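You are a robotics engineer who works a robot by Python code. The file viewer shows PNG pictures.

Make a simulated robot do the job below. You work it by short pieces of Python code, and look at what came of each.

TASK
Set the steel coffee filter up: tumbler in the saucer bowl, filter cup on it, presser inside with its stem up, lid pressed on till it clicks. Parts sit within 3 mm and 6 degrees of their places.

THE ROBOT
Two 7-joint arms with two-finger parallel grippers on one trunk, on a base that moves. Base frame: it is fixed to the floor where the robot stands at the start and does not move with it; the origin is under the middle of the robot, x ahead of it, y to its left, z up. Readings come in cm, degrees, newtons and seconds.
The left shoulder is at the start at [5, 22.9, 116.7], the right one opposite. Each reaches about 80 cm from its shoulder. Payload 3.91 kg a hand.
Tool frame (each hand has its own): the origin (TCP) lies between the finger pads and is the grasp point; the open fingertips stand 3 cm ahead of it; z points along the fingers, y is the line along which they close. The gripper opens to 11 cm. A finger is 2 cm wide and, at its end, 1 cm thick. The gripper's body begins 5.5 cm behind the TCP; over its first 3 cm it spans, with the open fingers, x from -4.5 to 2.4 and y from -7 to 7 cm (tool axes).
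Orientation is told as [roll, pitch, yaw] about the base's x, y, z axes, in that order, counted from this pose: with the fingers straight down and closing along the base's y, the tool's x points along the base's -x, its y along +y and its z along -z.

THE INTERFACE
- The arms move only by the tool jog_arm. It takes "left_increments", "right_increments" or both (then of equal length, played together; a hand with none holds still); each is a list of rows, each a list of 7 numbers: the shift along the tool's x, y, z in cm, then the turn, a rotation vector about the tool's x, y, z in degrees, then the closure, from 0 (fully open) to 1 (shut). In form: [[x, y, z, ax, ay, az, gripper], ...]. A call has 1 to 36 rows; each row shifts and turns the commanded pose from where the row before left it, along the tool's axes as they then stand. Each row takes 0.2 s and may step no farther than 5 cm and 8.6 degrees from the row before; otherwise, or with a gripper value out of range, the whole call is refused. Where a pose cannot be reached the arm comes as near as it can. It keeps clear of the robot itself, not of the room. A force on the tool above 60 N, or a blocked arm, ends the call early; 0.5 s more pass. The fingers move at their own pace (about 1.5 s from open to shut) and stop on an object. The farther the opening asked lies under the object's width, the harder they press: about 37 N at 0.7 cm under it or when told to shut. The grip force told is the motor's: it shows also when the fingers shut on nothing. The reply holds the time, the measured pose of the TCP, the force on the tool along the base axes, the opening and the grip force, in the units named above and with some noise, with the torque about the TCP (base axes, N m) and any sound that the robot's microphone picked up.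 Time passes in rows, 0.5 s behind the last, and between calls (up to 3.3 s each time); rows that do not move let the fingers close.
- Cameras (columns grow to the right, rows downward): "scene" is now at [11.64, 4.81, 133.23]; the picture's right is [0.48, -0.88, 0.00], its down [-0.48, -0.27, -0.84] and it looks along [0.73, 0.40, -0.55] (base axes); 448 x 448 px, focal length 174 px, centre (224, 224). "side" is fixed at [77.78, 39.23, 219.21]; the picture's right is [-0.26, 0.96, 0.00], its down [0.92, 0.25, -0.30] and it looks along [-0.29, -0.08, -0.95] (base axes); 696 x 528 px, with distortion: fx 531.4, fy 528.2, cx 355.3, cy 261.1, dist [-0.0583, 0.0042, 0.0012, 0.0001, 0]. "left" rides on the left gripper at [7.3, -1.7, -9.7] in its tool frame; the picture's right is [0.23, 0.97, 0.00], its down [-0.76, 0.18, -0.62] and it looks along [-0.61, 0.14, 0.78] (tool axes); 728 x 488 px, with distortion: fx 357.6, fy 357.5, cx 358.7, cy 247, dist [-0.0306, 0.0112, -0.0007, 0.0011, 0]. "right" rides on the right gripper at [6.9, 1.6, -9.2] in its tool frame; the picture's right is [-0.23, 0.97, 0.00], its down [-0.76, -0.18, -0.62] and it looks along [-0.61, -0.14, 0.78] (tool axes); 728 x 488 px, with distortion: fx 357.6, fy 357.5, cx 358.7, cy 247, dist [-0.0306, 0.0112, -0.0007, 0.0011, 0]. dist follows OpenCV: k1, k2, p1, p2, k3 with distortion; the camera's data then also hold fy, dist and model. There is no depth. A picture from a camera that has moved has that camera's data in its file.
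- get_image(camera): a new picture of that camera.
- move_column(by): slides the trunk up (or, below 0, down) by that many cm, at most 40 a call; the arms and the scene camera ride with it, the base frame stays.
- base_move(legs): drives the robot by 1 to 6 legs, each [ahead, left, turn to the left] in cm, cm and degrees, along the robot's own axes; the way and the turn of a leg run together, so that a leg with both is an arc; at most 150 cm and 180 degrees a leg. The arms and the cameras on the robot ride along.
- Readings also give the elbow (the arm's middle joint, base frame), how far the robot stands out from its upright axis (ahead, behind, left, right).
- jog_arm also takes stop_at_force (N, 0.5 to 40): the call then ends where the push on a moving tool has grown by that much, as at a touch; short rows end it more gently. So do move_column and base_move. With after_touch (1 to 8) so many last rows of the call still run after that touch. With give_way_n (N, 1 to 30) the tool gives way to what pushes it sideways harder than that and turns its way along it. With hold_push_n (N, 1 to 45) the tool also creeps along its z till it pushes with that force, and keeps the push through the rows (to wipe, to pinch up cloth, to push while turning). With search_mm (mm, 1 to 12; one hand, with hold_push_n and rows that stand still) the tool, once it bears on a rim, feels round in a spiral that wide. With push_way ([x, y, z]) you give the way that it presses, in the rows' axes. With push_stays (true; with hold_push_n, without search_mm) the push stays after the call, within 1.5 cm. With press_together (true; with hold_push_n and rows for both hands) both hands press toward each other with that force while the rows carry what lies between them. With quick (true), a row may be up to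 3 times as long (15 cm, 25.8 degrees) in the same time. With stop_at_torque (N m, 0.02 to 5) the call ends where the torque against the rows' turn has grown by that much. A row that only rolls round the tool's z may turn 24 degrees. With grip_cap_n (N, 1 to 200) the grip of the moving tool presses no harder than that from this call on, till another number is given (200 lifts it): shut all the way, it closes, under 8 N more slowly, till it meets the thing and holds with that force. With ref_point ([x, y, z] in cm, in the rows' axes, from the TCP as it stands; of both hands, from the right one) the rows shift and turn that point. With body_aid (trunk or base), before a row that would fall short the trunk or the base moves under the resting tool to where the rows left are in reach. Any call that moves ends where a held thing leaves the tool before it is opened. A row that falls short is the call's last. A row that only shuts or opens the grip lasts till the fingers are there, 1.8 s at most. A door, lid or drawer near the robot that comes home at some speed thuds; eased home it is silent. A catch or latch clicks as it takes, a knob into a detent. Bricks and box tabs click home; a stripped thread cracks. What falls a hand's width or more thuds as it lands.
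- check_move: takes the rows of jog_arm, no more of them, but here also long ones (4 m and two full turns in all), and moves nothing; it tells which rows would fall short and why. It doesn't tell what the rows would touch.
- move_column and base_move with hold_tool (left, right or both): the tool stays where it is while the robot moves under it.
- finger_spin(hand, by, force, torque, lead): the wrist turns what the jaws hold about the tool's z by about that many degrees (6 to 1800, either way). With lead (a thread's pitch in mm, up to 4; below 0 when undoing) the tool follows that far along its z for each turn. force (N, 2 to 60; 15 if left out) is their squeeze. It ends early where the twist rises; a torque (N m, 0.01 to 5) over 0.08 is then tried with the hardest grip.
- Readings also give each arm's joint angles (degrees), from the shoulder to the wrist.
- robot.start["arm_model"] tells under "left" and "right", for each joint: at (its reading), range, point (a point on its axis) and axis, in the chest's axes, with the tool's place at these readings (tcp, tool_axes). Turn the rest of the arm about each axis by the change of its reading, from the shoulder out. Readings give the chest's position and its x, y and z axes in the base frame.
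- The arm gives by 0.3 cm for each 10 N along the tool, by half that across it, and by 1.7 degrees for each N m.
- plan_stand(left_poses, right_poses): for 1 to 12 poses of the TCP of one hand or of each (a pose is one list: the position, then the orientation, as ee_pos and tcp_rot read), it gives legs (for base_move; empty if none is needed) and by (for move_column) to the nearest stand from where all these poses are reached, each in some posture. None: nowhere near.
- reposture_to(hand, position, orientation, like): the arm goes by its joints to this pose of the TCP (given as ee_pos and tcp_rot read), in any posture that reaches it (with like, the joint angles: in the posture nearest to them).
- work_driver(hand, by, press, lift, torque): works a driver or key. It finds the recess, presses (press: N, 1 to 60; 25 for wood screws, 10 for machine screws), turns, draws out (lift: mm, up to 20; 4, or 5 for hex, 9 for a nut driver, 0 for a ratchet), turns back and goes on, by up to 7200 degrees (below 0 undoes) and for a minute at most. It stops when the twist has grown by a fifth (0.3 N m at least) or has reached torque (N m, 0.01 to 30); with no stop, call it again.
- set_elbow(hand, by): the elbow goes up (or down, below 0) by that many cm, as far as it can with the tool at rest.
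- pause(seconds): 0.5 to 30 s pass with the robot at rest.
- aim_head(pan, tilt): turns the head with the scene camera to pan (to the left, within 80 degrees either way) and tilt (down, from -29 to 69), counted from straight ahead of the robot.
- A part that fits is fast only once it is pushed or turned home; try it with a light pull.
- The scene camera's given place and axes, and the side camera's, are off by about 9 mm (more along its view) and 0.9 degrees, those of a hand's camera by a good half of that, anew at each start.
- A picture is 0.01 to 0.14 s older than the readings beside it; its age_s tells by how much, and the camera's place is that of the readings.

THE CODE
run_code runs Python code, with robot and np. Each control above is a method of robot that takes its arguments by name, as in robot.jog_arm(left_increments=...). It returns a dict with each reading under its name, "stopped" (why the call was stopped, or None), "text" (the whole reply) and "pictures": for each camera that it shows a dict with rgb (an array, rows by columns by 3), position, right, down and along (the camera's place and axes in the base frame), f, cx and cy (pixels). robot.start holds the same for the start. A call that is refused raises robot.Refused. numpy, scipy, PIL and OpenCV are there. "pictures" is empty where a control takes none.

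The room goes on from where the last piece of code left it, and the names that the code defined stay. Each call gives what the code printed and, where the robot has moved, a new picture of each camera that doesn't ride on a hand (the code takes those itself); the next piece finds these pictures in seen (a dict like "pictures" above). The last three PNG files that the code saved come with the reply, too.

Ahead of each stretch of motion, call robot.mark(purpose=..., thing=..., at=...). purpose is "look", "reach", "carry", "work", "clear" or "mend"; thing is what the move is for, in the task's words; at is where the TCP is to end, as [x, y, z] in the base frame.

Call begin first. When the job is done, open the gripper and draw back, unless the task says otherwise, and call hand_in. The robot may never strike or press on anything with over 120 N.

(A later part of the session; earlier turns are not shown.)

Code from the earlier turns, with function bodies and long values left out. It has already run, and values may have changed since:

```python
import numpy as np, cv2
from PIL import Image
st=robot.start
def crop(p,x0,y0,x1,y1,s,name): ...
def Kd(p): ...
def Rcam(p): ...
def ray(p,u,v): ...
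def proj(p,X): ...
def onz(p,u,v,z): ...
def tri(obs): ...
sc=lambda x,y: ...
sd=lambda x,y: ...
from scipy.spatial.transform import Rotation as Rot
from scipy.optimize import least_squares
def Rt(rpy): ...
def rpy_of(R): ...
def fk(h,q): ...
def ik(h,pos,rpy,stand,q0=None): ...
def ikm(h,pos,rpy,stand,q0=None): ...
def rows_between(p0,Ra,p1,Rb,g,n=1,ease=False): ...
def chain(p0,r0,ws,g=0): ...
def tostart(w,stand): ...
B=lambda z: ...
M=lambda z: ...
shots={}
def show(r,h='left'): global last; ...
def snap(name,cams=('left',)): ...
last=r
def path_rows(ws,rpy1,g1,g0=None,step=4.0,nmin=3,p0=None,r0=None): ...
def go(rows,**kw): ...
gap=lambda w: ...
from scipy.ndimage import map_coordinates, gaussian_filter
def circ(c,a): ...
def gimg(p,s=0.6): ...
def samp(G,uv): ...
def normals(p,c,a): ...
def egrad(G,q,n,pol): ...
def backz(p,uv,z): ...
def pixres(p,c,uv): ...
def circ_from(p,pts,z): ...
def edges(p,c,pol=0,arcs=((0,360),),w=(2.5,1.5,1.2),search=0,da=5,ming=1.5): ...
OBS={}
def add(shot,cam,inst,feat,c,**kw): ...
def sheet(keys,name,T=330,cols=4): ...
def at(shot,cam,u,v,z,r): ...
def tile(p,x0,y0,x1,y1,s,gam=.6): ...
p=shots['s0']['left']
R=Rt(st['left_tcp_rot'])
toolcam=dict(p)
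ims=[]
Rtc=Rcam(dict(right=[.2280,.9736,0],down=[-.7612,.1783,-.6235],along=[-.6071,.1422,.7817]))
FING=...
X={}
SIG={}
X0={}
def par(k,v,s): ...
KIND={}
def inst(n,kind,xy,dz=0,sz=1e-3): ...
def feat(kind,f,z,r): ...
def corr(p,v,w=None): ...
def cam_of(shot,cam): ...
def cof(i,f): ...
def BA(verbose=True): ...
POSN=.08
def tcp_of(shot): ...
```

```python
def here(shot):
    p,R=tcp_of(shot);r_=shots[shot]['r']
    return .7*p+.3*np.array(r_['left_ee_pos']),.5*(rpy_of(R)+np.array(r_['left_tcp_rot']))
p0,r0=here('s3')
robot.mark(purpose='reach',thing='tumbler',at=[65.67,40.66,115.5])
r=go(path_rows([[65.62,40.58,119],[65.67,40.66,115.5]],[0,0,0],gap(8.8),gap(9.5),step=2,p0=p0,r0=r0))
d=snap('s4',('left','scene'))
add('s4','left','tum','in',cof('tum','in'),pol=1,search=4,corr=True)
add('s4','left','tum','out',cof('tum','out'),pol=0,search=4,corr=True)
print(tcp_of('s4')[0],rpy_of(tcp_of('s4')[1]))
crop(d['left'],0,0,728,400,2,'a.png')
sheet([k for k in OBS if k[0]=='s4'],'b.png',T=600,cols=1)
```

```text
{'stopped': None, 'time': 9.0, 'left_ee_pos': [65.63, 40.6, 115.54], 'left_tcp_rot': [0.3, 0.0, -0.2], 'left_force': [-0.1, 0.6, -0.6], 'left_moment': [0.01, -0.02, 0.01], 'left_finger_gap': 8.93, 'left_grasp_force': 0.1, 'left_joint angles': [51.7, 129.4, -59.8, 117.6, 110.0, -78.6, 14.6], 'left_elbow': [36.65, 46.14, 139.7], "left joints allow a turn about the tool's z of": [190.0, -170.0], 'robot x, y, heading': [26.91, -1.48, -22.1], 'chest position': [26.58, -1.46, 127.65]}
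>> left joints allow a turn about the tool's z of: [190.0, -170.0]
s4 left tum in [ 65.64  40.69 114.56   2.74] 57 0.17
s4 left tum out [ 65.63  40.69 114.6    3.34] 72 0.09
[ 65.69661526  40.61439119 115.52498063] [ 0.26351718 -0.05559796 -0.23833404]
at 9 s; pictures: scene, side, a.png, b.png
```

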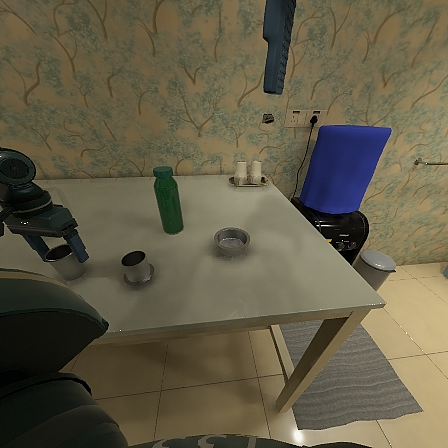

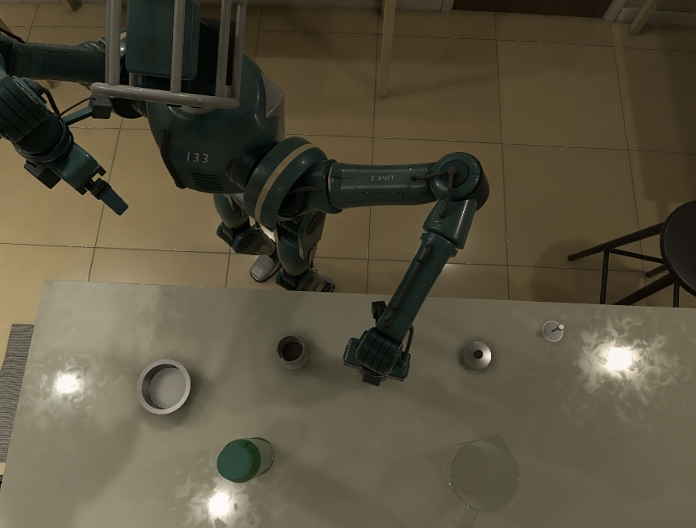

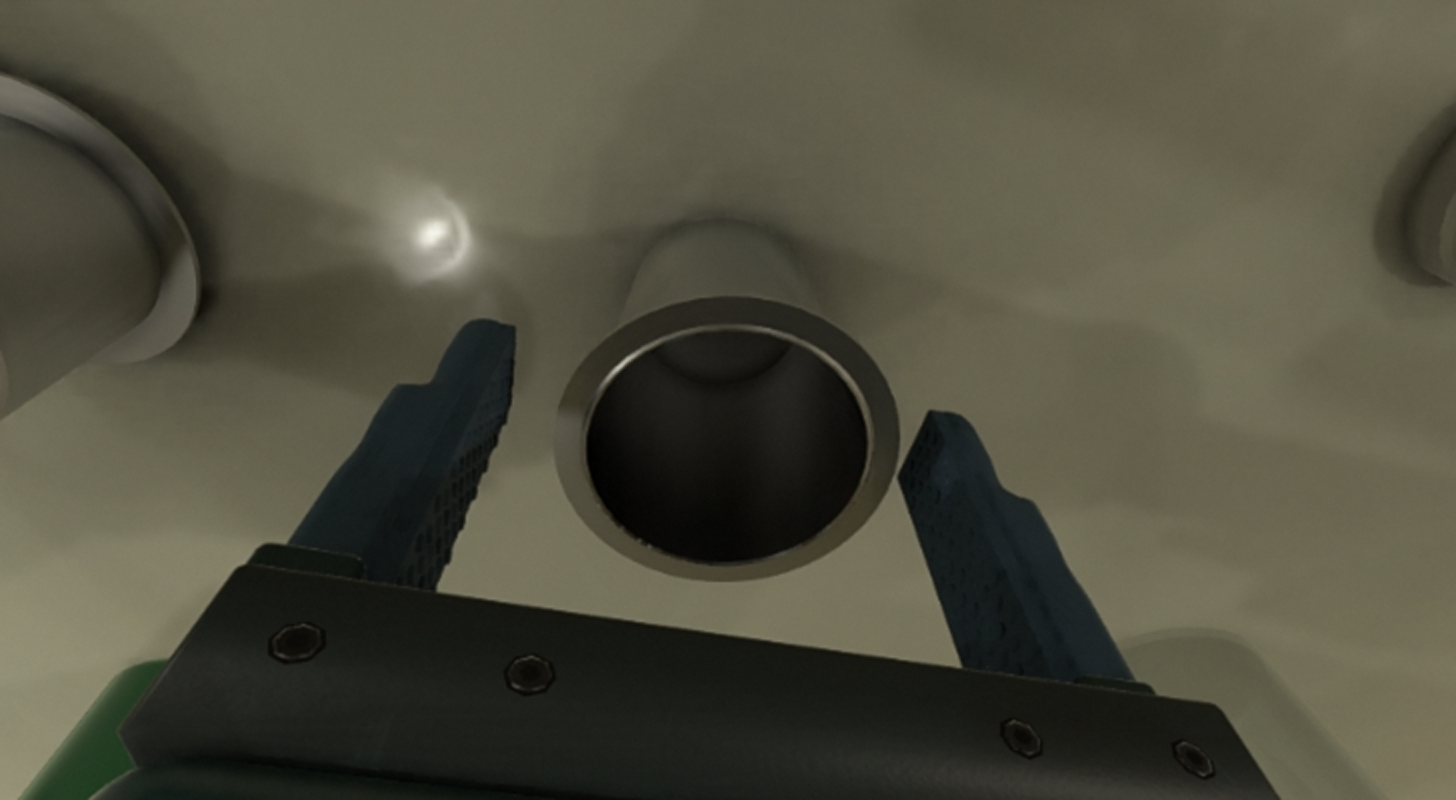

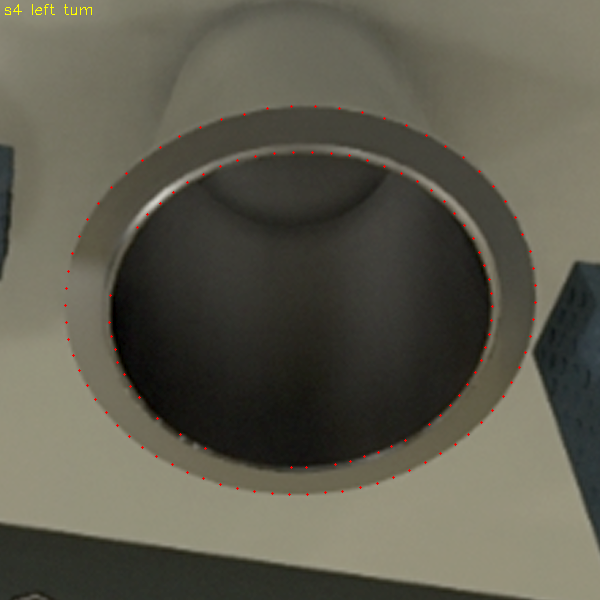

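```python
r=go([[0,0,0,0,0,0,1.0]],grip_cap_n=25)
d=snap('s5',('left',))
def freefit(shot,kind,feats,c0,rv0=(0,0),cam='left',it=3,w=(4,2,1.5),tilt=True,name=None):
    """pose (centre of the feature frame + tilt) of a part from its circles in one picture"""
    p=cam_of(shot,cam);G=gimg(p);v=np.r_[c0,rv0].astype(float);zref=X[('f',kind,feats[0][0])][0]
    def pts3(v,f,a):
        z,r=X[('f',kind,f)];return circ([0,0,z-zref,r],a)@Rot.from_rotvec(np.radians([v[3],v[4],0])).as_matrix().T+v[:3]
    def nn(v,f,a):
        uv=proj(p,pts3(v,f,a));t=proj(p,pts3(v,f,a+.5))-proj(p,pts3(v,f,a-.5));t/=np.linalg.norm(t,axis=1)[:,None];n=np.c_[t[:,1],-t[:,0]]
        c=proj(p,pts3(v,f,np.array([0,180.])).mean(0))[0];return uv,n*np.sign(((uv-c)*n).sum(1))[:,None]
    for ww in w:
        ob=[]
        for f,pol,arcs in feats:
            a=np.concatenate([np.arange(a0,a1,4.) for a0,a1 in arcs]);uv,n=nn(v,f,a);t=np.arange(-ww,ww+.01,.1)
            g=gaussian_filter(egrad(G,uv[:,None]+t[None,:,None]*n[:,None],n[:,None],pol),(0,2),mode='nearest');k=g.argmax(1);ok=(k>0)&(k<len(t)-1)&(g.max(1)>1)
            if ok.sum()>2: ob.append((f,a[ok],(uv+t[k][:,None]*n)[ok],n[ok]))
        res=lambda v:np.concatenate([((q-proj(p,pts3(v,f,a)))*n).sum(1) for f,a,q,n in ob]+[(v[3:]-rv0)*(.1 if tilt else 100)])
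        s=least_squares(res,v,loss='soft_l1',f_scale=.4);v=s.x
    if name:
        t=tile(p,0,0,728,400,2,.7)
        for f,a,q,n in ob:
            for x in proj(p,pts3(v,f,a)): cv2.circle(t,(int(round(x[0]*2+.5)),int(round(x[1]*2+.5))),1,(255,0,0),-1)
        Image.fromarray(t).save(name)
    return v,np.median(np.abs(s.fun))
TF=[('out',0,((0,360),)),('in',1,((0,360),))]
for s_ in ('s4','s5'):
    v,e=freefit(s_,'tum',TF,cof('tum','out')[:3],name='a.png');print(s_,v.round(2),round(e,2),(v[:3]-tcp_of(s_)[0]).round(2),tcp_of(s_)[0].round(2))
```

```text
{'stopped': None, 'time': 10.2, 'left_ee_pos': [65.65, 40.6, 115.53], 'left_tcp_rot': [0.3, 0.0, 0.3], 'left_force': [0.2, 0.4, -0.4], 'left_mean force': [0.15, -0.08, -0.13], 'left_moment': [-0.04, 0.0, 0.0], 'left_finger_gap': 6.62, 'left_grasp_force': 21.6, 'left_joint angles': [51.6, 129.4, -59.8, 117.6, 110.0, -78.5, 15.0], 'left_elbow': [36.52, 46.15, 139.86], "left joints allow a turn about the tool's z of": [190.0, -170.0], 'robot x, y, heading': [26.91, -1.48, -22.1], 'chest position': [26.58, -1.46, 127.65]}
>> left joints allow a turn about the tool's z of: [190.0, -170.0]
s4 [ 6.5690e+01  4.0710e+01  1.1452e+02 -2.0000e-02 -1.3000e-01] 0.2 [-0.01  0.1  -1.01] [ 65.7   40.61 115.52]
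s5 [6.5660e+01 4.0670e+01 1.1446e+02 1.0000e-02 9.0000e-02] 0.2 [-0.02  0.02 -1.  ] [ 65.68  40.65 115.46]
at 10 s; pictures: scene, side, a.png
```

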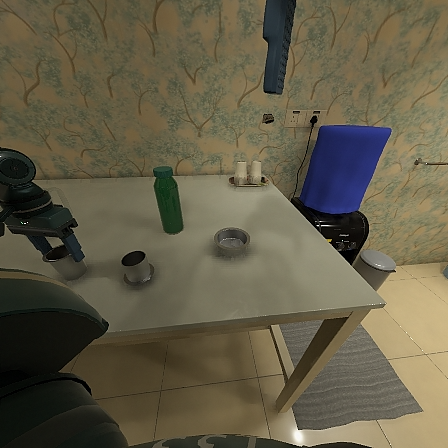

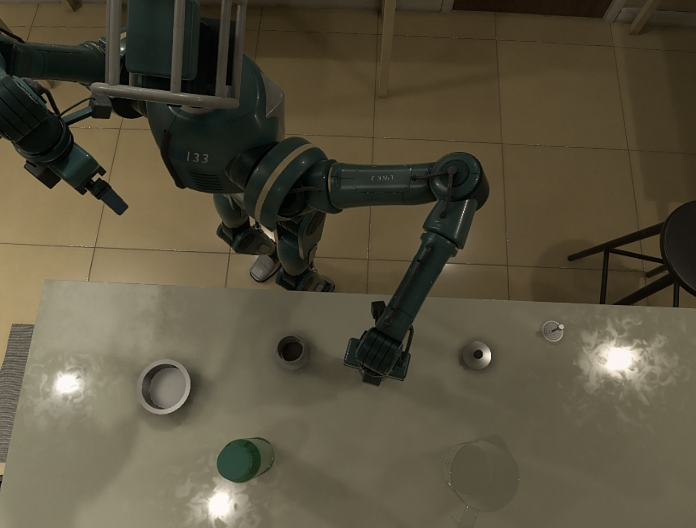

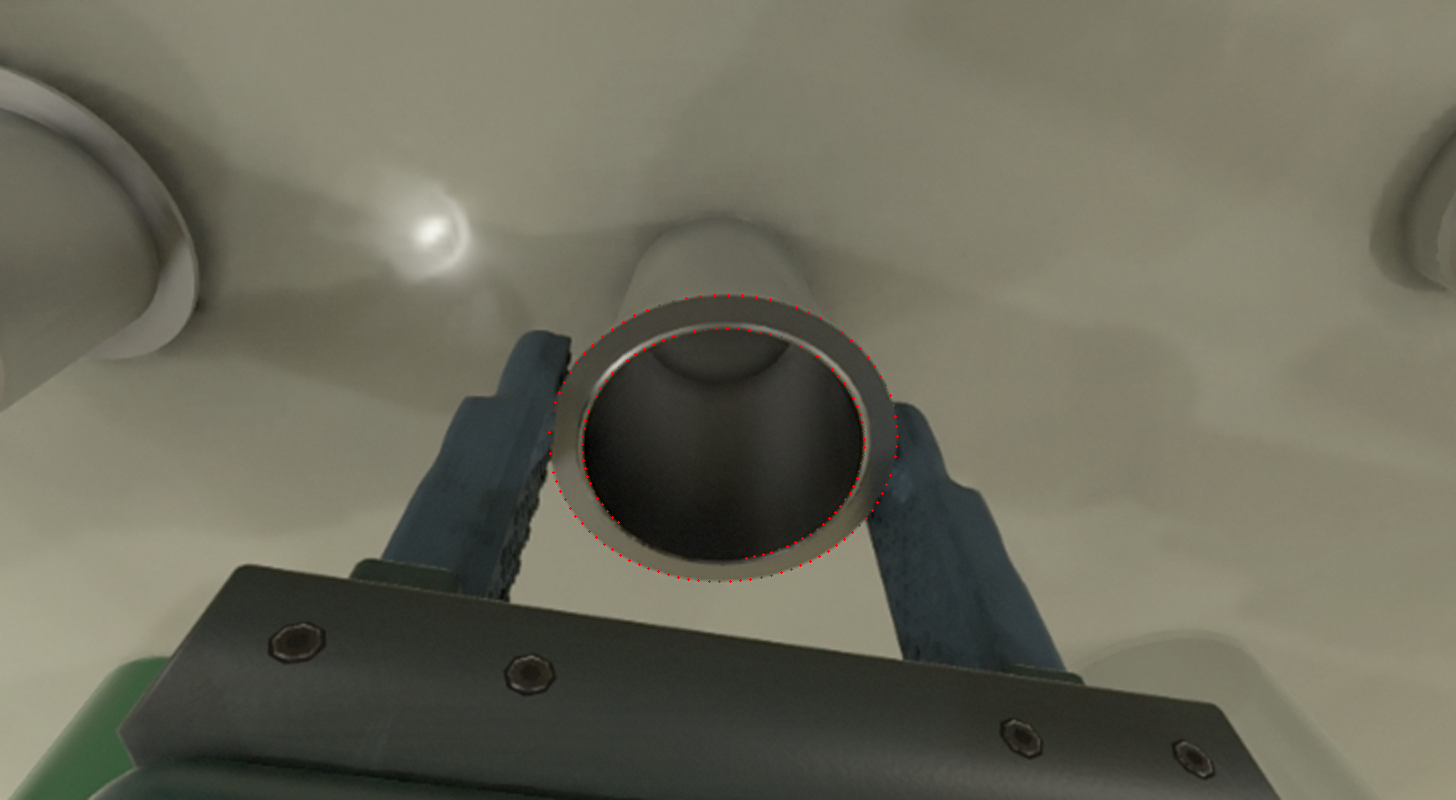

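```python
np.set_printoptions(suppress=True)
p0,r0=here('s5')
robot.mark(purpose='carry',thing='tumbler',at=[80.9,1.2,115.7])
r=go(path_rows([[65.9,40.3,120.5],[68,36,124],[73.5,24,124.5],[79.5,6,123],[80.9,1.2,121.2]],[0,0,0],1.0,step=3.5,p0=p0,r0=r0))
d=snap('s6',('left','scene','right','side'))
v,e=freefit('s6','tum',TF,tcp_of('s6')[0]-[0,0,1],name='a.png');print(v.round(2),round(e,2),(v[:3]-tcp_of('s6')[0]).round(2),tcp_of('s6')[0].round(2))
```

```text
{'stopped': None, 'time': 14.0, 'left_ee_pos': [80.83, 1.19, 121.17], 'left_tcp_rot': [0.0, 0.3, 0.0], 'left_force': [-0.2, -0.5, -0.8], 'left_moment': [0.01, 0.02, -0.04], 'left_finger_gap': 6.62, 'left_grasp_force': 21.4, 'left_joint angles': [-47.6, 143.1, 49.9, 90.0, 123.4, -80.5, 60.6], 'left_elbow': [64.91, 26.29, 143.95], "left joints allow a turn about the tool's z of": [240.0, -110.0], 'robot x, y, heading': [26.91, -1.48, -22.1], 'chest position': [26.59, -1.57, 127.67]}
>> left joints allow a turn about the tool's z of: [240.0, -110.0]
[ 80.85   1.31 120.17  -0.19   0.25] 0.22 [-0.01  0.02 -1.01] [ 80.86   1.29 121.18]
at 14 s; pictures: scene, side, a.png
```

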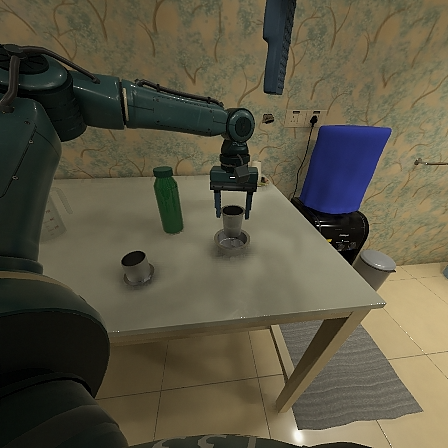

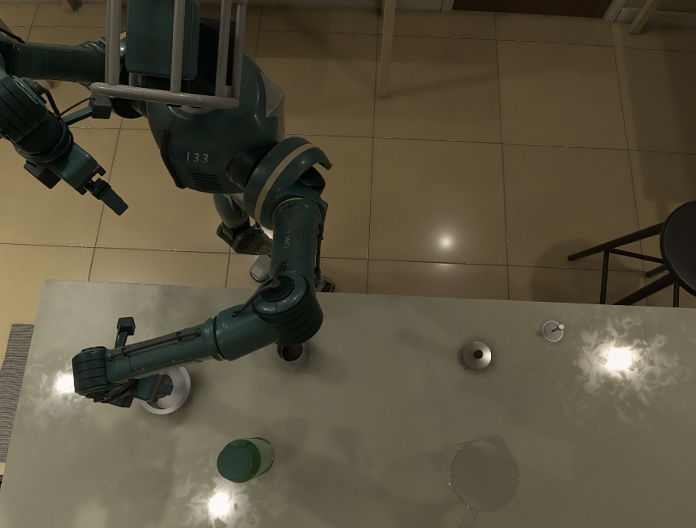

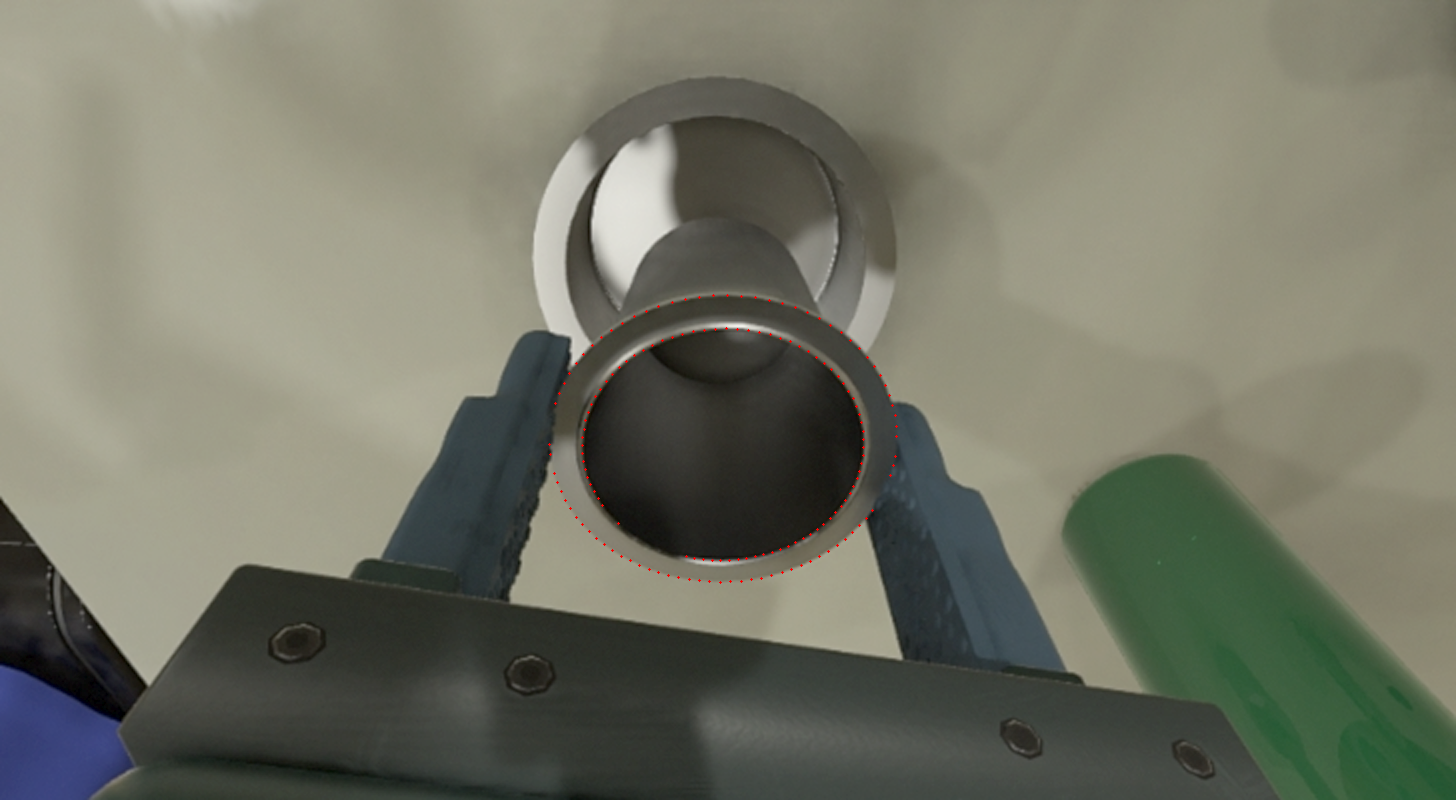

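```python
pc=cam_of('s6','left')
add('s6','left','bowl','out',circ_from(pc,np.array([[533,260],[720,77],[896,260]])/2,110.8),pol=0,arcs=((60,305),),corr=True,ming=1)
c=add('s6','left','bowl','in',circ_from(pc,np.array([[567,255],[720,116],[864,255]])/2,110.8),pol=0,arcs=((60,305),),corr=True,ming=1)
feat('bowl','in',110.8,c[3])
add('s2','left','bowl','in',cof('bowl','in'),pol=0,search=1.5,w=(1.5,1),corr=True)
add('s0','side','bowl','in',cof('bowl','in'),pol=1,search=1,w=(1.2,1),corr=True)
# the held tumbler, seen by both cameras
inst('tum6','tum',[80.85,1.31],5.6,2)
add('s6','left','tum6','in',cof('tum6','in'),pol=1,search=2,corr=True)
add('s6','left','tum6','out',cof('tum6','out'),pol=0,search=2,corr=True)
add('s6','scene','tum6','in',cof('tum6','in'),pol=1,search=1.5,w=(1.2,1),corr=True)
C,ix=BA()
print(tcp_of('s6')[0],tcp_of('s4')[0])
a,b=ix[('i','bowl')][:2],ix[('i','tum6')][:2];print('bowl - tumbler',X[('i','bowl')][:2]-X[('i','tum6')][:2],np.sqrt(C[a,a]+C[b,b]-2*C[a,b]))
sheet([k for k in OBS if k[0]=='s6' or k[2]=='bowl'],'a.png')
```

```text
s6 left bowl out [ 80.93   1.23 110.8    5.41] 44 0.18
s6 left bowl in [ 80.89   1.22 110.8    4.46] 39 0.12
s2 left bowl in [ 80.88   1.24 110.8    4.47] 63 0.1
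s0 side bowl in [ 80.91   1.26 110.8    4.47] 72 0.1
s6 left tum6 in [ 80.83   1.3  120.16   2.74] 59 0.12
s6 left tum6 out [ 80.82   1.3  120.2    3.35] 65 0.28
s6 scene tum6 in [ 81.04   1.21 120.16   2.76] 66 0.13
left [ 0.33  0.36  0.58 -0.18 -0.09 -0.96] +- [0.08 0.08 0.06 0.03 0.05 0.1 ]
right [0. 0. 0. 0. 0. 0.] +- [0.35 0.35 0.35 0.3  0.3  0.6 ]
side [-0.46  0.16 -0.43  0.32  0.15  0.81] +- [0.24 0.23 0.14 0.42 0.43 0.28]
scene [ 0.02  0.03 -0.18 -0.15  1.03  1.21] +- [0.22 0.22 0.13 0.21 0.22 0.16]
fing [0.94 2.99 0.01 0.  ] +- [0.01 0.05 0.03 0.03]
('i', 'tum') [65.68 40.69 -0.  ] +- [0.08 0.05 0.  ]
('i', 'cup') [67.01 23.64 -0.  ] +- [0.08 0.05 0.  ]
('i', 'bowl') [80.94  1.24 -0.  ] +- [0.09 0.06 0.  ]
('f', 'tum', 'in') [114.54   2.75] +- [0.12 0.01]
('f', 'tum', 'out') [114.57   3.36] +- [0.12 0.02]
('f', 'cup', 'in') [113.17   2.53] +- [0.11 0.01]
('f', 'cup', 'fl') [108.02   3.59] +- [0.12 0.02]
('f', 'bowl', 'out') [110.75   5.42] +- [0.13 0.02]
('f', 'bowl', 'in') [110.64   4.49] +- [0.14 0.02]
('i', 'tum6') [80.84  1.29  5.59] +- [0.09 0.06 0.08]
bad []
[ 80.85514257   1.28192839 121.17183331] [ 65.69945182  40.60548491 115.55361197]
bowl - tumbler [ 0.10503246 -0.05730711] [0.05374922 0.02196167]
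at 14 s; pictures: a.png
```

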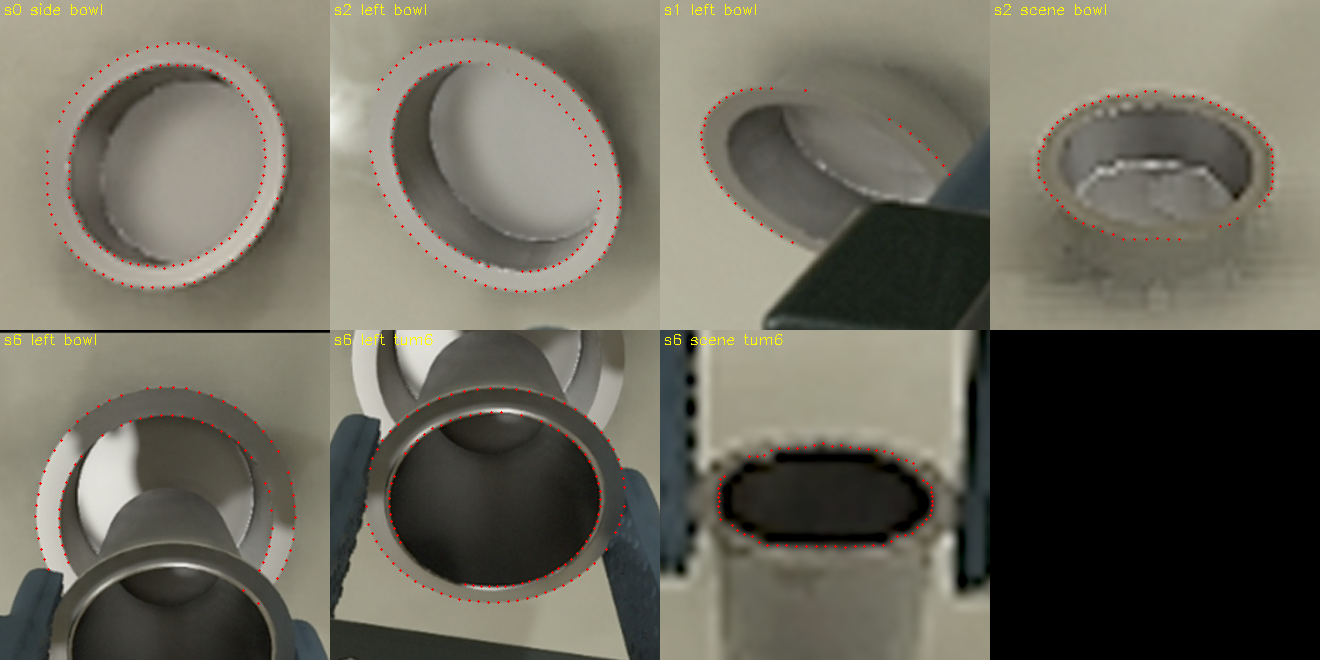

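```python
p0,r0=here('s6')
robot.mark(purpose='carry',thing='tumbler',at=[80.95,1.22,115.7])
r=go(path_rows([[80.95,1.22,116.3]],[0,0,0],1.0,step=1.5,p0=p0,r0=r0))
d=snap('s7',('left','scene','right','side'))
t7=tcp_of('s7')[0]
inst('tum7','tum',t7[:2],t7[2]-115.55,2)
add('s7','left','tum7','in',cof('tum7','in'),pol=1,search=2,corr=True)
add('s7','left','tum7','out',cof('tum7','out'),pol=0,search=2,corr=True)
add('s7','scene','tum7','in',cof('tum7','in'),pol=1,search=1.5,w=(1.2,1),corr=True)
add('s7','left','bowl','out',cof('bowl','out'),pol=0,arcs=((80,268),),search=3,corr=True,ming=1)
add('s7','left','bowl','in',cof('bowl','in'),pol=0,arcs=((80,268),),search=3,corr=True,ming=1)
C,ix=BA(False)
def rel(i,j):
    a,b=ix[('i',i)][:2],ix[('i',j)][:2];print(i,'-',j,(X[('i',i)][:2]-X[('i',j)][:2]).round(3),'+-',np.sqrt(C[a,a]+C[b,b]-2*C[a,b]).round(3),X[('i',i)].round(2),X[('i',j)].round(2))
rel('bowl','tum7');print(tcp_of('s7')[0],rpy_of(tcp_of('s7')[1]))
sheet([k for k in OBS if k[0]=='s7'],'a.png',T=450,cols=3)
```

```text
{'stopped': None, 'time': 15.5, 'left_ee_pos': [80.61, 1.2, 116.31], 'left_tcp_rot': [0.0, 0.3, 0.0], 'left_force': [0.3, -0.5, -0.1], 'left_moment': [-0.02, 0.0, -0.03], 'left_finger_gap': 6.62, 'left_grasp_force': 21.4, 'left_joint angles': [-51.3, 142.7, 47.4, 93.2, 120.3, -74.0, 62.4], 'left_elbow': [65.85, 26.13, 142.48], "left joints allow a turn about the tool's z of": [240.0, -110.0], 'robot x, y, heading': [26.91, -1.48, -22.1], 'chest position': [26.58, -1.57, 127.67]}
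>> left joints allow a turn about the tool's z of: [240.0, -110.0]
s7 left tum7 in [ 80.77   1.25 115.26   2.74] 59 0.18
s7 left tum7 out [ 80.77   1.25 115.29   3.35] 57 0.21
s7 scene tum7 in [ 80.82   1.22 115.26   2.75] 70 0.11
s7 left bowl out [ 80.94   1.23 110.75   5.42] 36 0.11
s7 left bowl in [ 80.95   1.24 110.64   4.52] 30 0.19
bowl - tum7 [ 0.142 -0.022] +- [0.052 0.017] [80.95  1.24 -0.  ] [80.8   1.26  0.66]
[ 80.82003489   1.25105045 116.25774848] [-0.02714277  0.26944275  0.11801325]
at 16 s; pictures: scene, side, a.png
```

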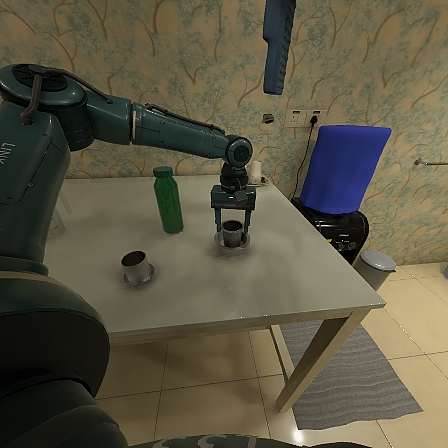

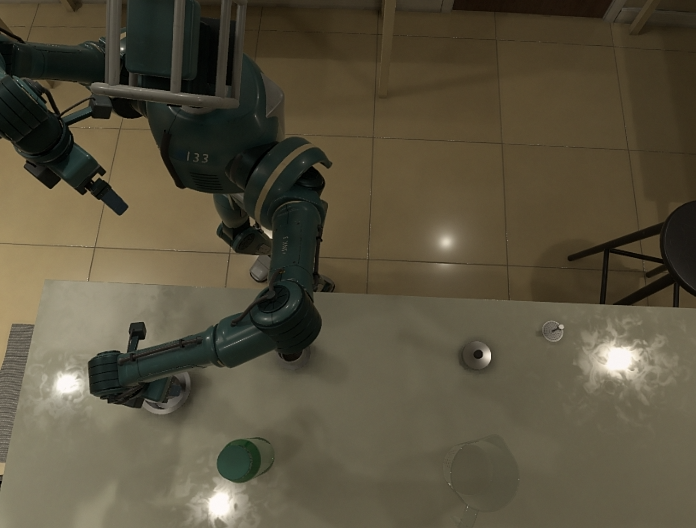

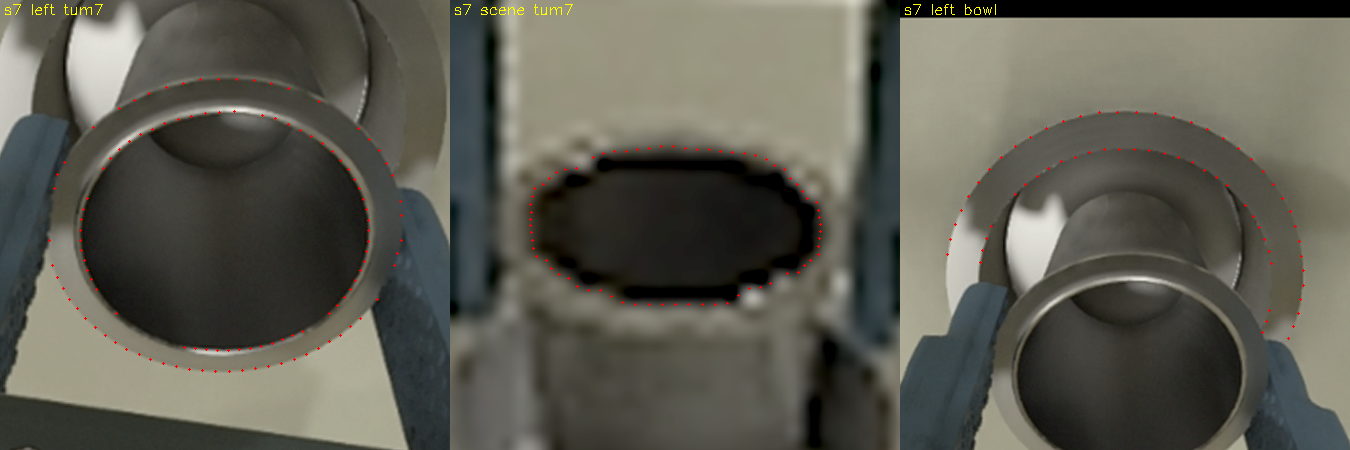

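```python
def here(shot):
    p,R=tcp_of(shot);return p,rpy_of(R)
def wrows(steps,g,R=None):
    R=Rt(last['left_tcp_rot']) if R is None else R
    return [[*map(float,R.T@np.array(s,float)),0,0,0,g] for s in steps]
r=go(wrows([[.12,-.01,-.08],[.05,0,-.1]]+[[0,0,-.1]]*8,1.0),stop_at_force=2.5)
d=snap('s8',('left','scene'))
def meas_tum(s_,n):
    t=tcp_of(s_)[0]
    inst(n,'tum',t[:2],t[2]-115.55,2)
    add(s_,'left',n,'in',cof(n,'in'),pol=1,search=3,corr=True)
    add(s_,'left',n,'out',cof(n,'out'),pol=0,search=3,corr=True)
    add(s_,'left','bowl','out',cof('bowl','out'),pol=0,arcs=((85,262),),search=3,corr=True,ming=1)
    add(s_,'left','bowl','in',cof('bowl','in'),pol=0,arcs=((85,262),),search=3,corr=True,ming=1)
meas_tum('s8','tum8');POSN=.04
C,ix=BA(False);rel('bowl','tum8');print(here('s8'))
print(freefit('s8','tum',TF,cof('tum8','out')[:3],name='a.png'))
print({k:X[k].round(2) for k in X if k[0]=='s' and not isinstance(k,str) and k[2]=='left'})
```

```text
{'stopped': "stopped in row 8 (left hand): the force on the tool changed by as much as was asked; the commanded pose now lies on the row's line, as far along as the tool got", 'time': 17.6, 'left_ee_pos': [81.12, 1.15, 115.94], 'left_tcp_rot': [0.0, 0.2, 0.0], 'left_force': [-0.6, 0.6, 0.6], 'left_moment': [0.01, -0.01, -0.01], 'left_finger_gap': 6.62, 'left_grasp_force': 21.5, 'left_joint angles': [-51.9, 143.0, 47.3, 92.7, 120.2, -73.6, 62.1], 'left_elbow': [65.97, 25.87, 142.4], "left joints allow a turn about the tool's z of": [240.0, -110.0], 'robot x, y, heading': [26.91, -1.48, -22.1], 'chest position': [26.56, -1.57, 127.67]}
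>> left joints allow a turn about the tool's z of: [240.0, -110.0]
>> stopped in row 8 (left hand): the force on the tool changed by as much as was asked; the commanded pose now lies on the row's line, as far along as the tool got
s8 left tum8 in [ 80.96   1.17 114.95   2.74] 57 0.1
s8 left tum8 out [ 80.96   1.17 114.98   3.35] 53 0.2
s8 left bowl out [ 80.93   1.21 110.76   5.44] 34 0.08
s8 left bowl in [ 80.92   1.21 110.66   4.52] 29 0.21
bowl - tum8 [-0.085  0.031] +- [0.052 0.017] [80.92  1.22 -0.  ] [81.01  1.19  0.34]
(array([ 81.02670115,   1.18599773, 115.93035942]), array([0.00895447, 0.10314551, 0.08621551]))
(array([ 81.00693707,   1.19548106, 114.92828516,  -0.07838205,
        -0.12795041]), np.float64(0.19761913860086303))
{('s', 's3', 'left'): array([-0.03,  0.01, -0.01,  0.01, -0.01,  0.05]), ('s', 's0', 'left'): array([-0.  ,  0.03, -0.  , -0.06, -0.01, -0.05]), ('s', 's1', 'left'): array([ 0.  , -0.01, -0.04, -0.01, -0.02,  0.03]), ('s', 's2', 'left'): array([ 0.02, -0.01,  0.01,  0.02,  0.03,  0.01]), ('s', 's4', 'left'): array([-0.  ,  0.02, -0.  ,  0.01, -0.02,  0.04]), ('s', 's6', 'left'): array([ 0.02, -0.01, -0.  , -0.03, -0.02,  0.02]), ('s', 's7', 'left'): array([ 0.01, -0.02, -0.  , -0.02, -0.01,  0.01]), ('s', 's8', 'left'): array([ 0.02, -0.01,  0.  ,  0.02,  0.01, -0.02])}
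at 18 s; pictures: scene, side, a.png
```

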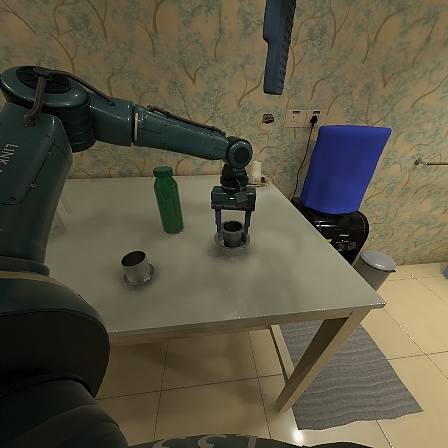

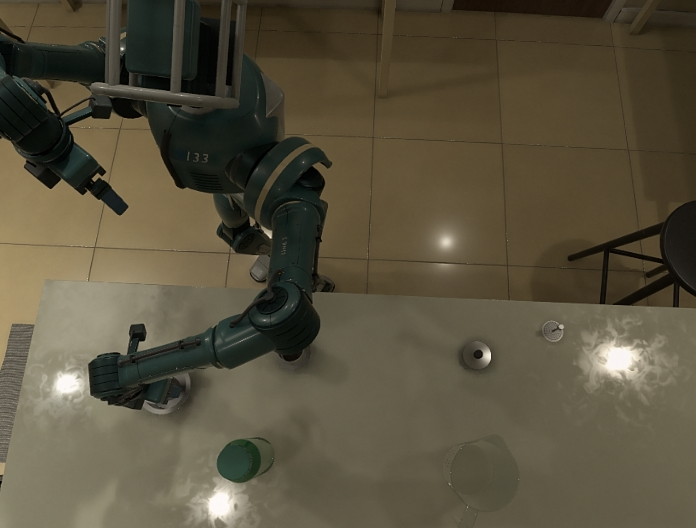

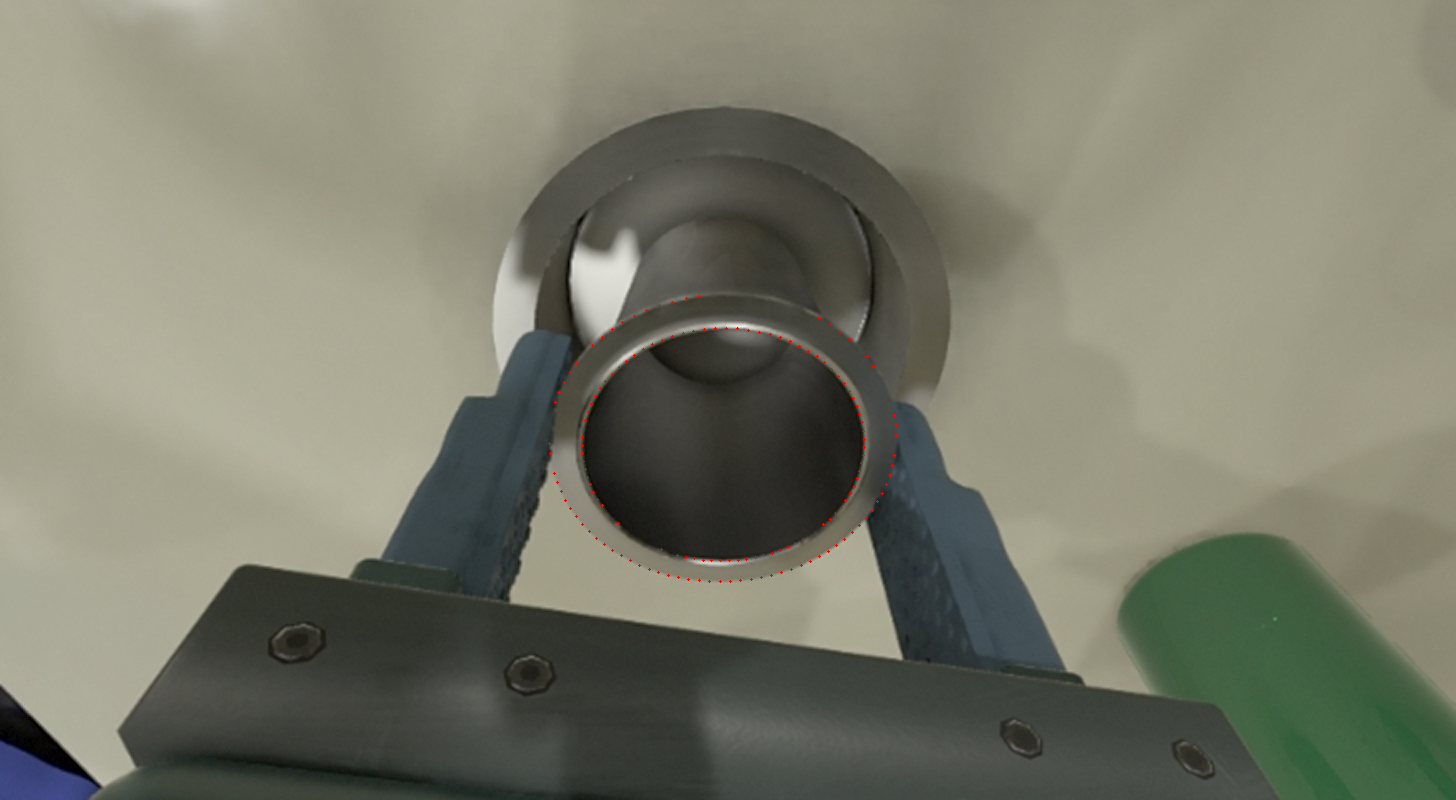

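```python
p0,r0=here('s8')
robot.mark(purpose='clear',thing='tumbler',at=[81,1.2,115.9])
r=go([[0,0,0,0,0,0,gap(8.8)]])
snap('s9',('left',))
robot.mark(purpose='reach',thing='filter cup',at=[67.0,23.64,113.5])
p0,r0=here('s9')
r=go(path_rows([[81,1.2,119.3],[79.5,4,121.5],[71,19,121.3],[67.0,23.64,119]],[0,0,0],gap(8.2),gap(8.8),step=3.5,p0=p0,r0=r0))
d=snap('s10',('left','scene','side','right'))
add('s10','left','cup','in',cof('cup','in'),pol=1,search=4,corr=True)
add('s10','left','cup','fl',cof('cup','fl'),pol=0,arcs=((85,262),),search=4,corr=True,ming=1)
Image.fromarray(tile(d['left'],0,0,728,400,2,.7)).save('a.png')
Image.fromarray(np.hstack([tile(shots['s2']['scene'],110,240,170,300,10),tile(shots['s0']['scene'],235,165,275,205,15)])).save('b.png')
print(here('s10'))
```

```text
{'stopped': None, 'time': 18.3, 'left_ee_pos': [81.12, 1.14, 115.93], 'left_tcp_rot': [0.0, 0.2, 0.0], 'left_force': [0.5, 0.1, 0.4], 'left_mean force': [-0.2, 0.03, -0.11], 'left_moment': [0.0, -0.03, -0.02], 'left_finger_gap': 8.81, 'left_grasp_force': 0.0, 'left_joint angles': [-51.9, 143.0, 47.3, 92.7, 120.2, -73.6, 62.1], 'left_elbow': [65.81, 26.29, 142.52], "left joints allow a turn about the tool's z of": [240.0, -110.0], 'robot x, y, heading': [26.91, -1.48, -22.1], 'chest position': [26.57, -1.57, 127.67]}
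>> left joints allow a turn about the tool's z of: [240.0, -110.0]
{'stopped': None, 'time': 21.2, 'left_ee_pos': [67.05, 23.66, 119.09], 'left_tcp_rot': [0.0, -0.3, -0.1], 'left_force': [-0.1, 0.4, -0.2], 'left_moment': [-0.01, 0.03, -0.01], 'left_finger_gap': 8.24, 'left_grasp_force': 0.0, 'left_joint angles': [-18.5, 82.7, 46.1, 129.8, 102.4, -115.3, 60.7], 'left_elbow': [52.16, 46.25, 124.83], "left joints allow a turn about the tool's z of": [230.0, -110.0], 'robot x, y, heading': [26.91, -1.48, -22.1], 'chest position': [26.59, -1.55, 127.63]}
>> left joints allow a turn about the tool's z of: [230.0, -110.0]
s10 left cup in [ 67.09  23.7  113.18   2.52] 69 0.1
s10 left cup fl [ 67.07  23.71 108.03   3.57] 36 0.21
(array([ 67.04277831,  23.76055417, 118.93387474]), array([ 0.0231948 , -0.33901337, -0.18275496]))
at 21 s; pictures: scene, side, a.png, b.png
```

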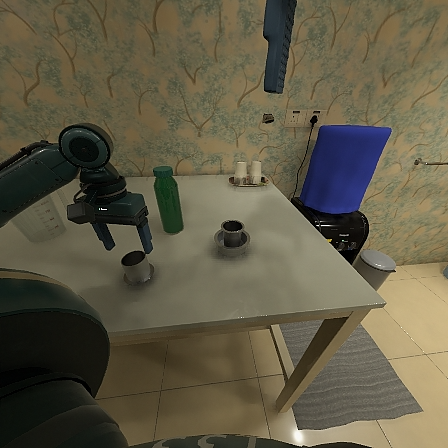

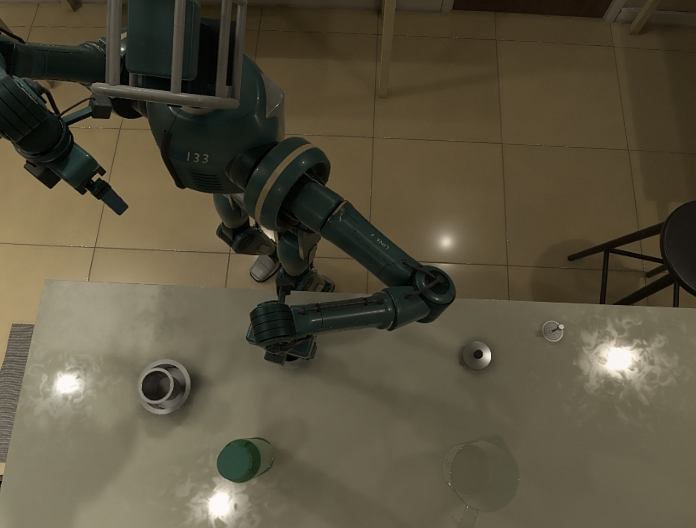

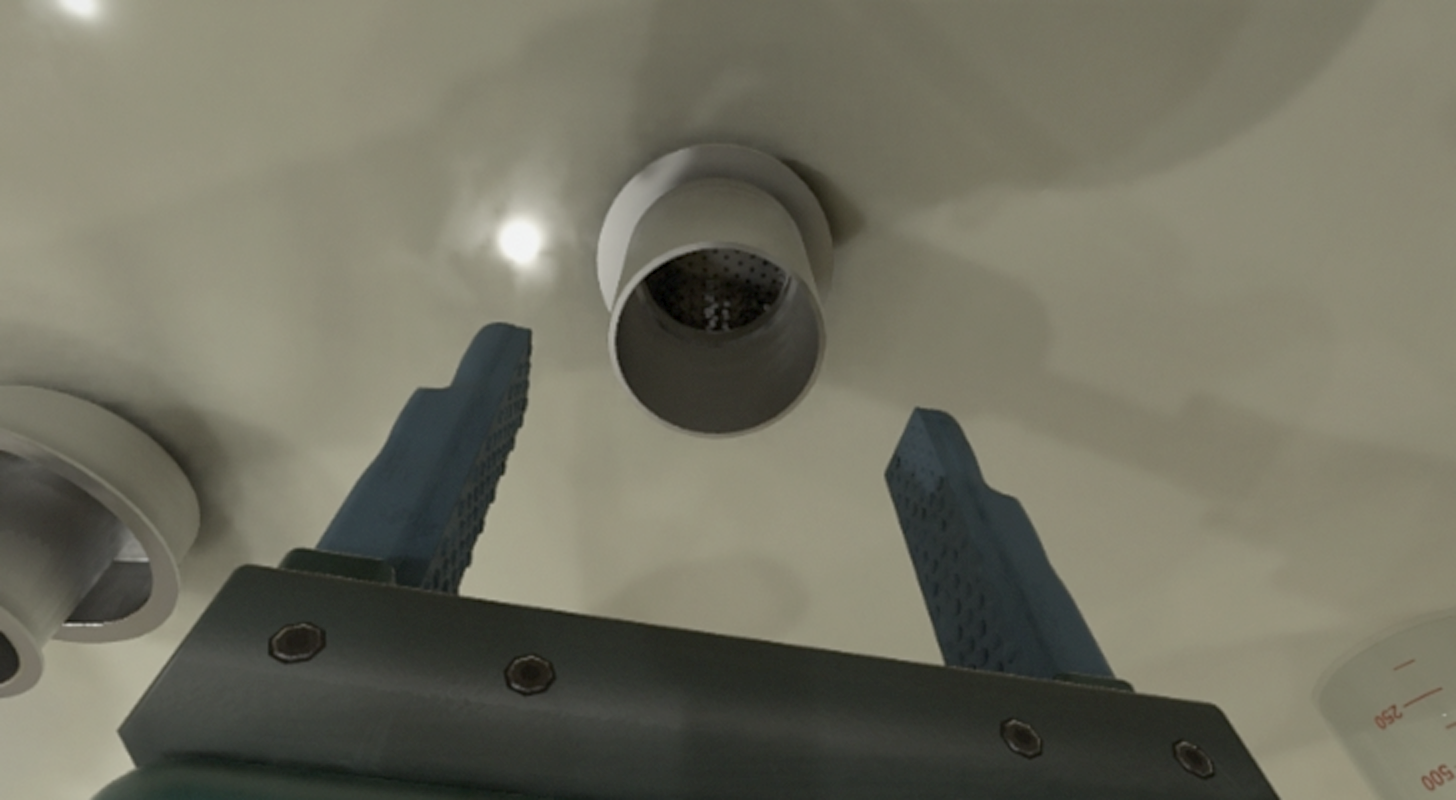

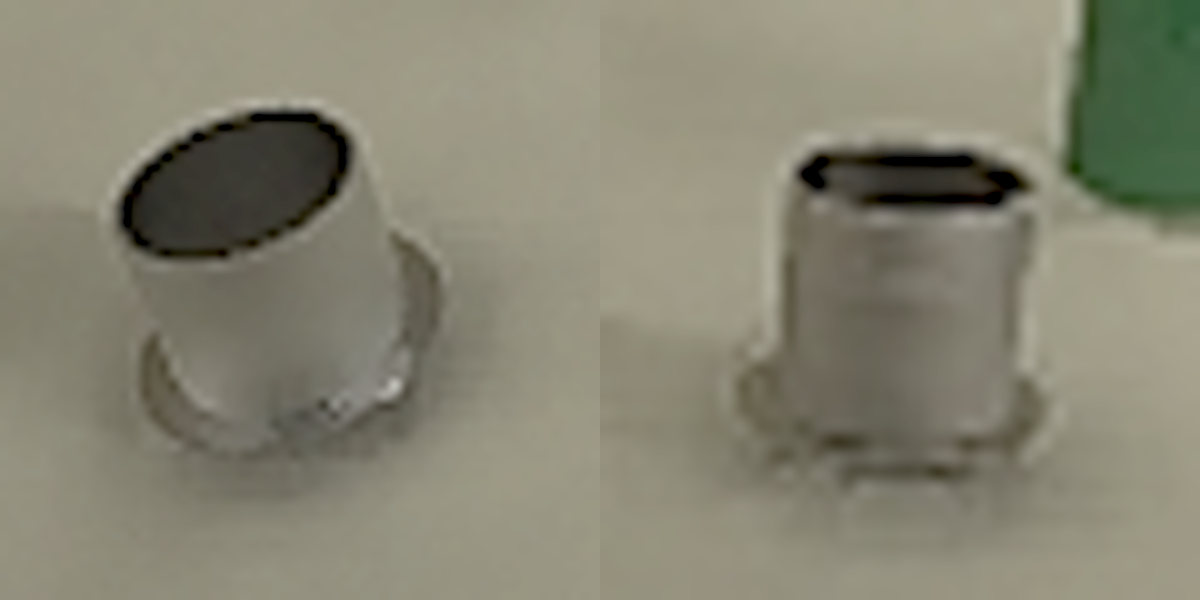

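```python
c=add('s10','left','cup','out',cof('cup','in')+[.06,.06,0,.15],pol=0,arcs=((-110,100),),corr=True,ming=.8,w=(1.2,1));feat('cup','out',113.17,c[3])
inst('tumB','tum',[81,1.2],.34,.1)
add('s9','left','tumB','in',cof('tumB','in'),pol=1,search=2,corr=True)
add('s9','left','tumB','out',cof('tumB','out'),pol=0,search=2,corr=True)
add('s9','left','bowl','out',cof('bowl','out'),pol=0,arcs=((75,262),),search=2,corr=True,ming=1)
add('s9','left','bowl','in',cof('bowl','in'),pol=0,arcs=((75,280),),search=2,corr=True,ming=1)
add('s10','side','tumB','in',cof('tumB','in'),pol=1,search=1,w=(1.2,1),corr=True)
add('s10','scene','tumB','in',cof('tumB','in'),pol=1,search=1,w=(1.2,1),corr=True)
add('s10','side','bowl','out',cof('bowl','out'),pol=0,search=1,w=(1.2,1),corr=True)
C,ix=BA();rel('bowl','tumB')
cx_,cy_=X[('i','cup')][:2]
W=[[cx_,cy_,113,0,0,0],[cx_,cy_,118,0,0,0],[74,13,124,0,0,0],[81,1.2,123,0,0,0],[81,1.2,120,0,0,0],[81,1.2,126,0,0,0],[73,25,126,0,0,0],[48,74.7,118,0,0,13],[48,74.7,114,0,0,13],[50,70,121,0,0,13],M(128),[81,1.2,130,0,0,0]]
print(robot.check_move(left_increments=chain(*here('s10'),W))['text'])
```

```text
s10 left cup out [ 67.08  23.7  113.18   2.68] 29 0.11
s9 left tumB in [ 80.97   1.14 114.89   2.75] 60 0.23
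s9 left tumB out [ 80.97   1.15 114.93   3.37] 58 0.1
s9 left bowl out [ 80.91   1.21 110.78   5.42] 37 0.11
s9 left bowl in [ 80.89   1.2  110.68   4.51] 33 0.31
s10 side tumB in [ 81.07   1.22 114.89   2.81] 71 0.11
s10 scene tumB in [ 81.05   1.17 114.89   2.76] 67 0.15
s10 side bowl out [ 80.92   1.23 110.78   5.4 ] 63 0.1
left [ 0.3   0.33  0.59 -0.18 -0.1  -0.96] +- [0.06 0.06 0.05 0.02 0.04 0.09]
right [0. 0. 0. 0. 0. 0.] +- [0.35 0.35 0.35 0.3  0.3  0.6 ]
side [-0.56  0.19 -0.24  0.33  0.04  0.83] +- [0.23 0.21 0.09 0.39 0.41 0.23]
scene [ 0.02  0.13 -0.19 -0.24  1.06  1.23] +- [0.21 0.21 0.12 0.19 0.2  0.15]
fing [ 0.94  2.99  0.01 -0.  ] +- [0.01 0.05 0.03 0.03]
('i', 'tum') [65.75 40.7  -0.  ] +- [0.07 0.04 0.  ]
('i', 'cup') [67.05 23.66 -0.  ] +- [0.06 0.03 0.  ]
('i', 'bowl') [80.91  1.22 -0.  ] +- [0.06 0.03 0.  ]
('f', 'tum', 'in') [114.5    2.76] +- [0.11 0.01]
('f', 'tum', 'out') [114.53   3.38] +- [0.11 0.01]
('f', 'cup', 'in') [113.18   2.52] +- [0.1  0.01]
('f', 'cup', 'fl') [108.03   3.59] +- [0.11 0.01]
('f', 'bowl', 'out') [110.82   5.41] +- [0.1  0.02]
('f', 'bowl', 'in') [110.71   4.5 ] +- [0.1  0.01]
('i', 'tum6') [80.84  1.29  5.62] +- [0.07 0.03 0.07]
('i', 'tum7') [80.81  1.26  0.69] +- [0.07 0.03 0.07]
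('i', 'tum8') [81.04  1.2   0.35] +- [0.07 0.03 0.06]
('f', 'cup', 'out') [113.17   2.68] +- [0.11 0.02]
('i', 'tumB') [81.03  1.17  0.34] +- [0.06 0.03 0.05]
bad []
bowl - tumB [-0.123  0.048] +- [0.028 0.011] [80.91  1.22 -0.  ] [81.03  1.17  0.34]
every row is in reach
at 21 s; pictures: scene, side
```

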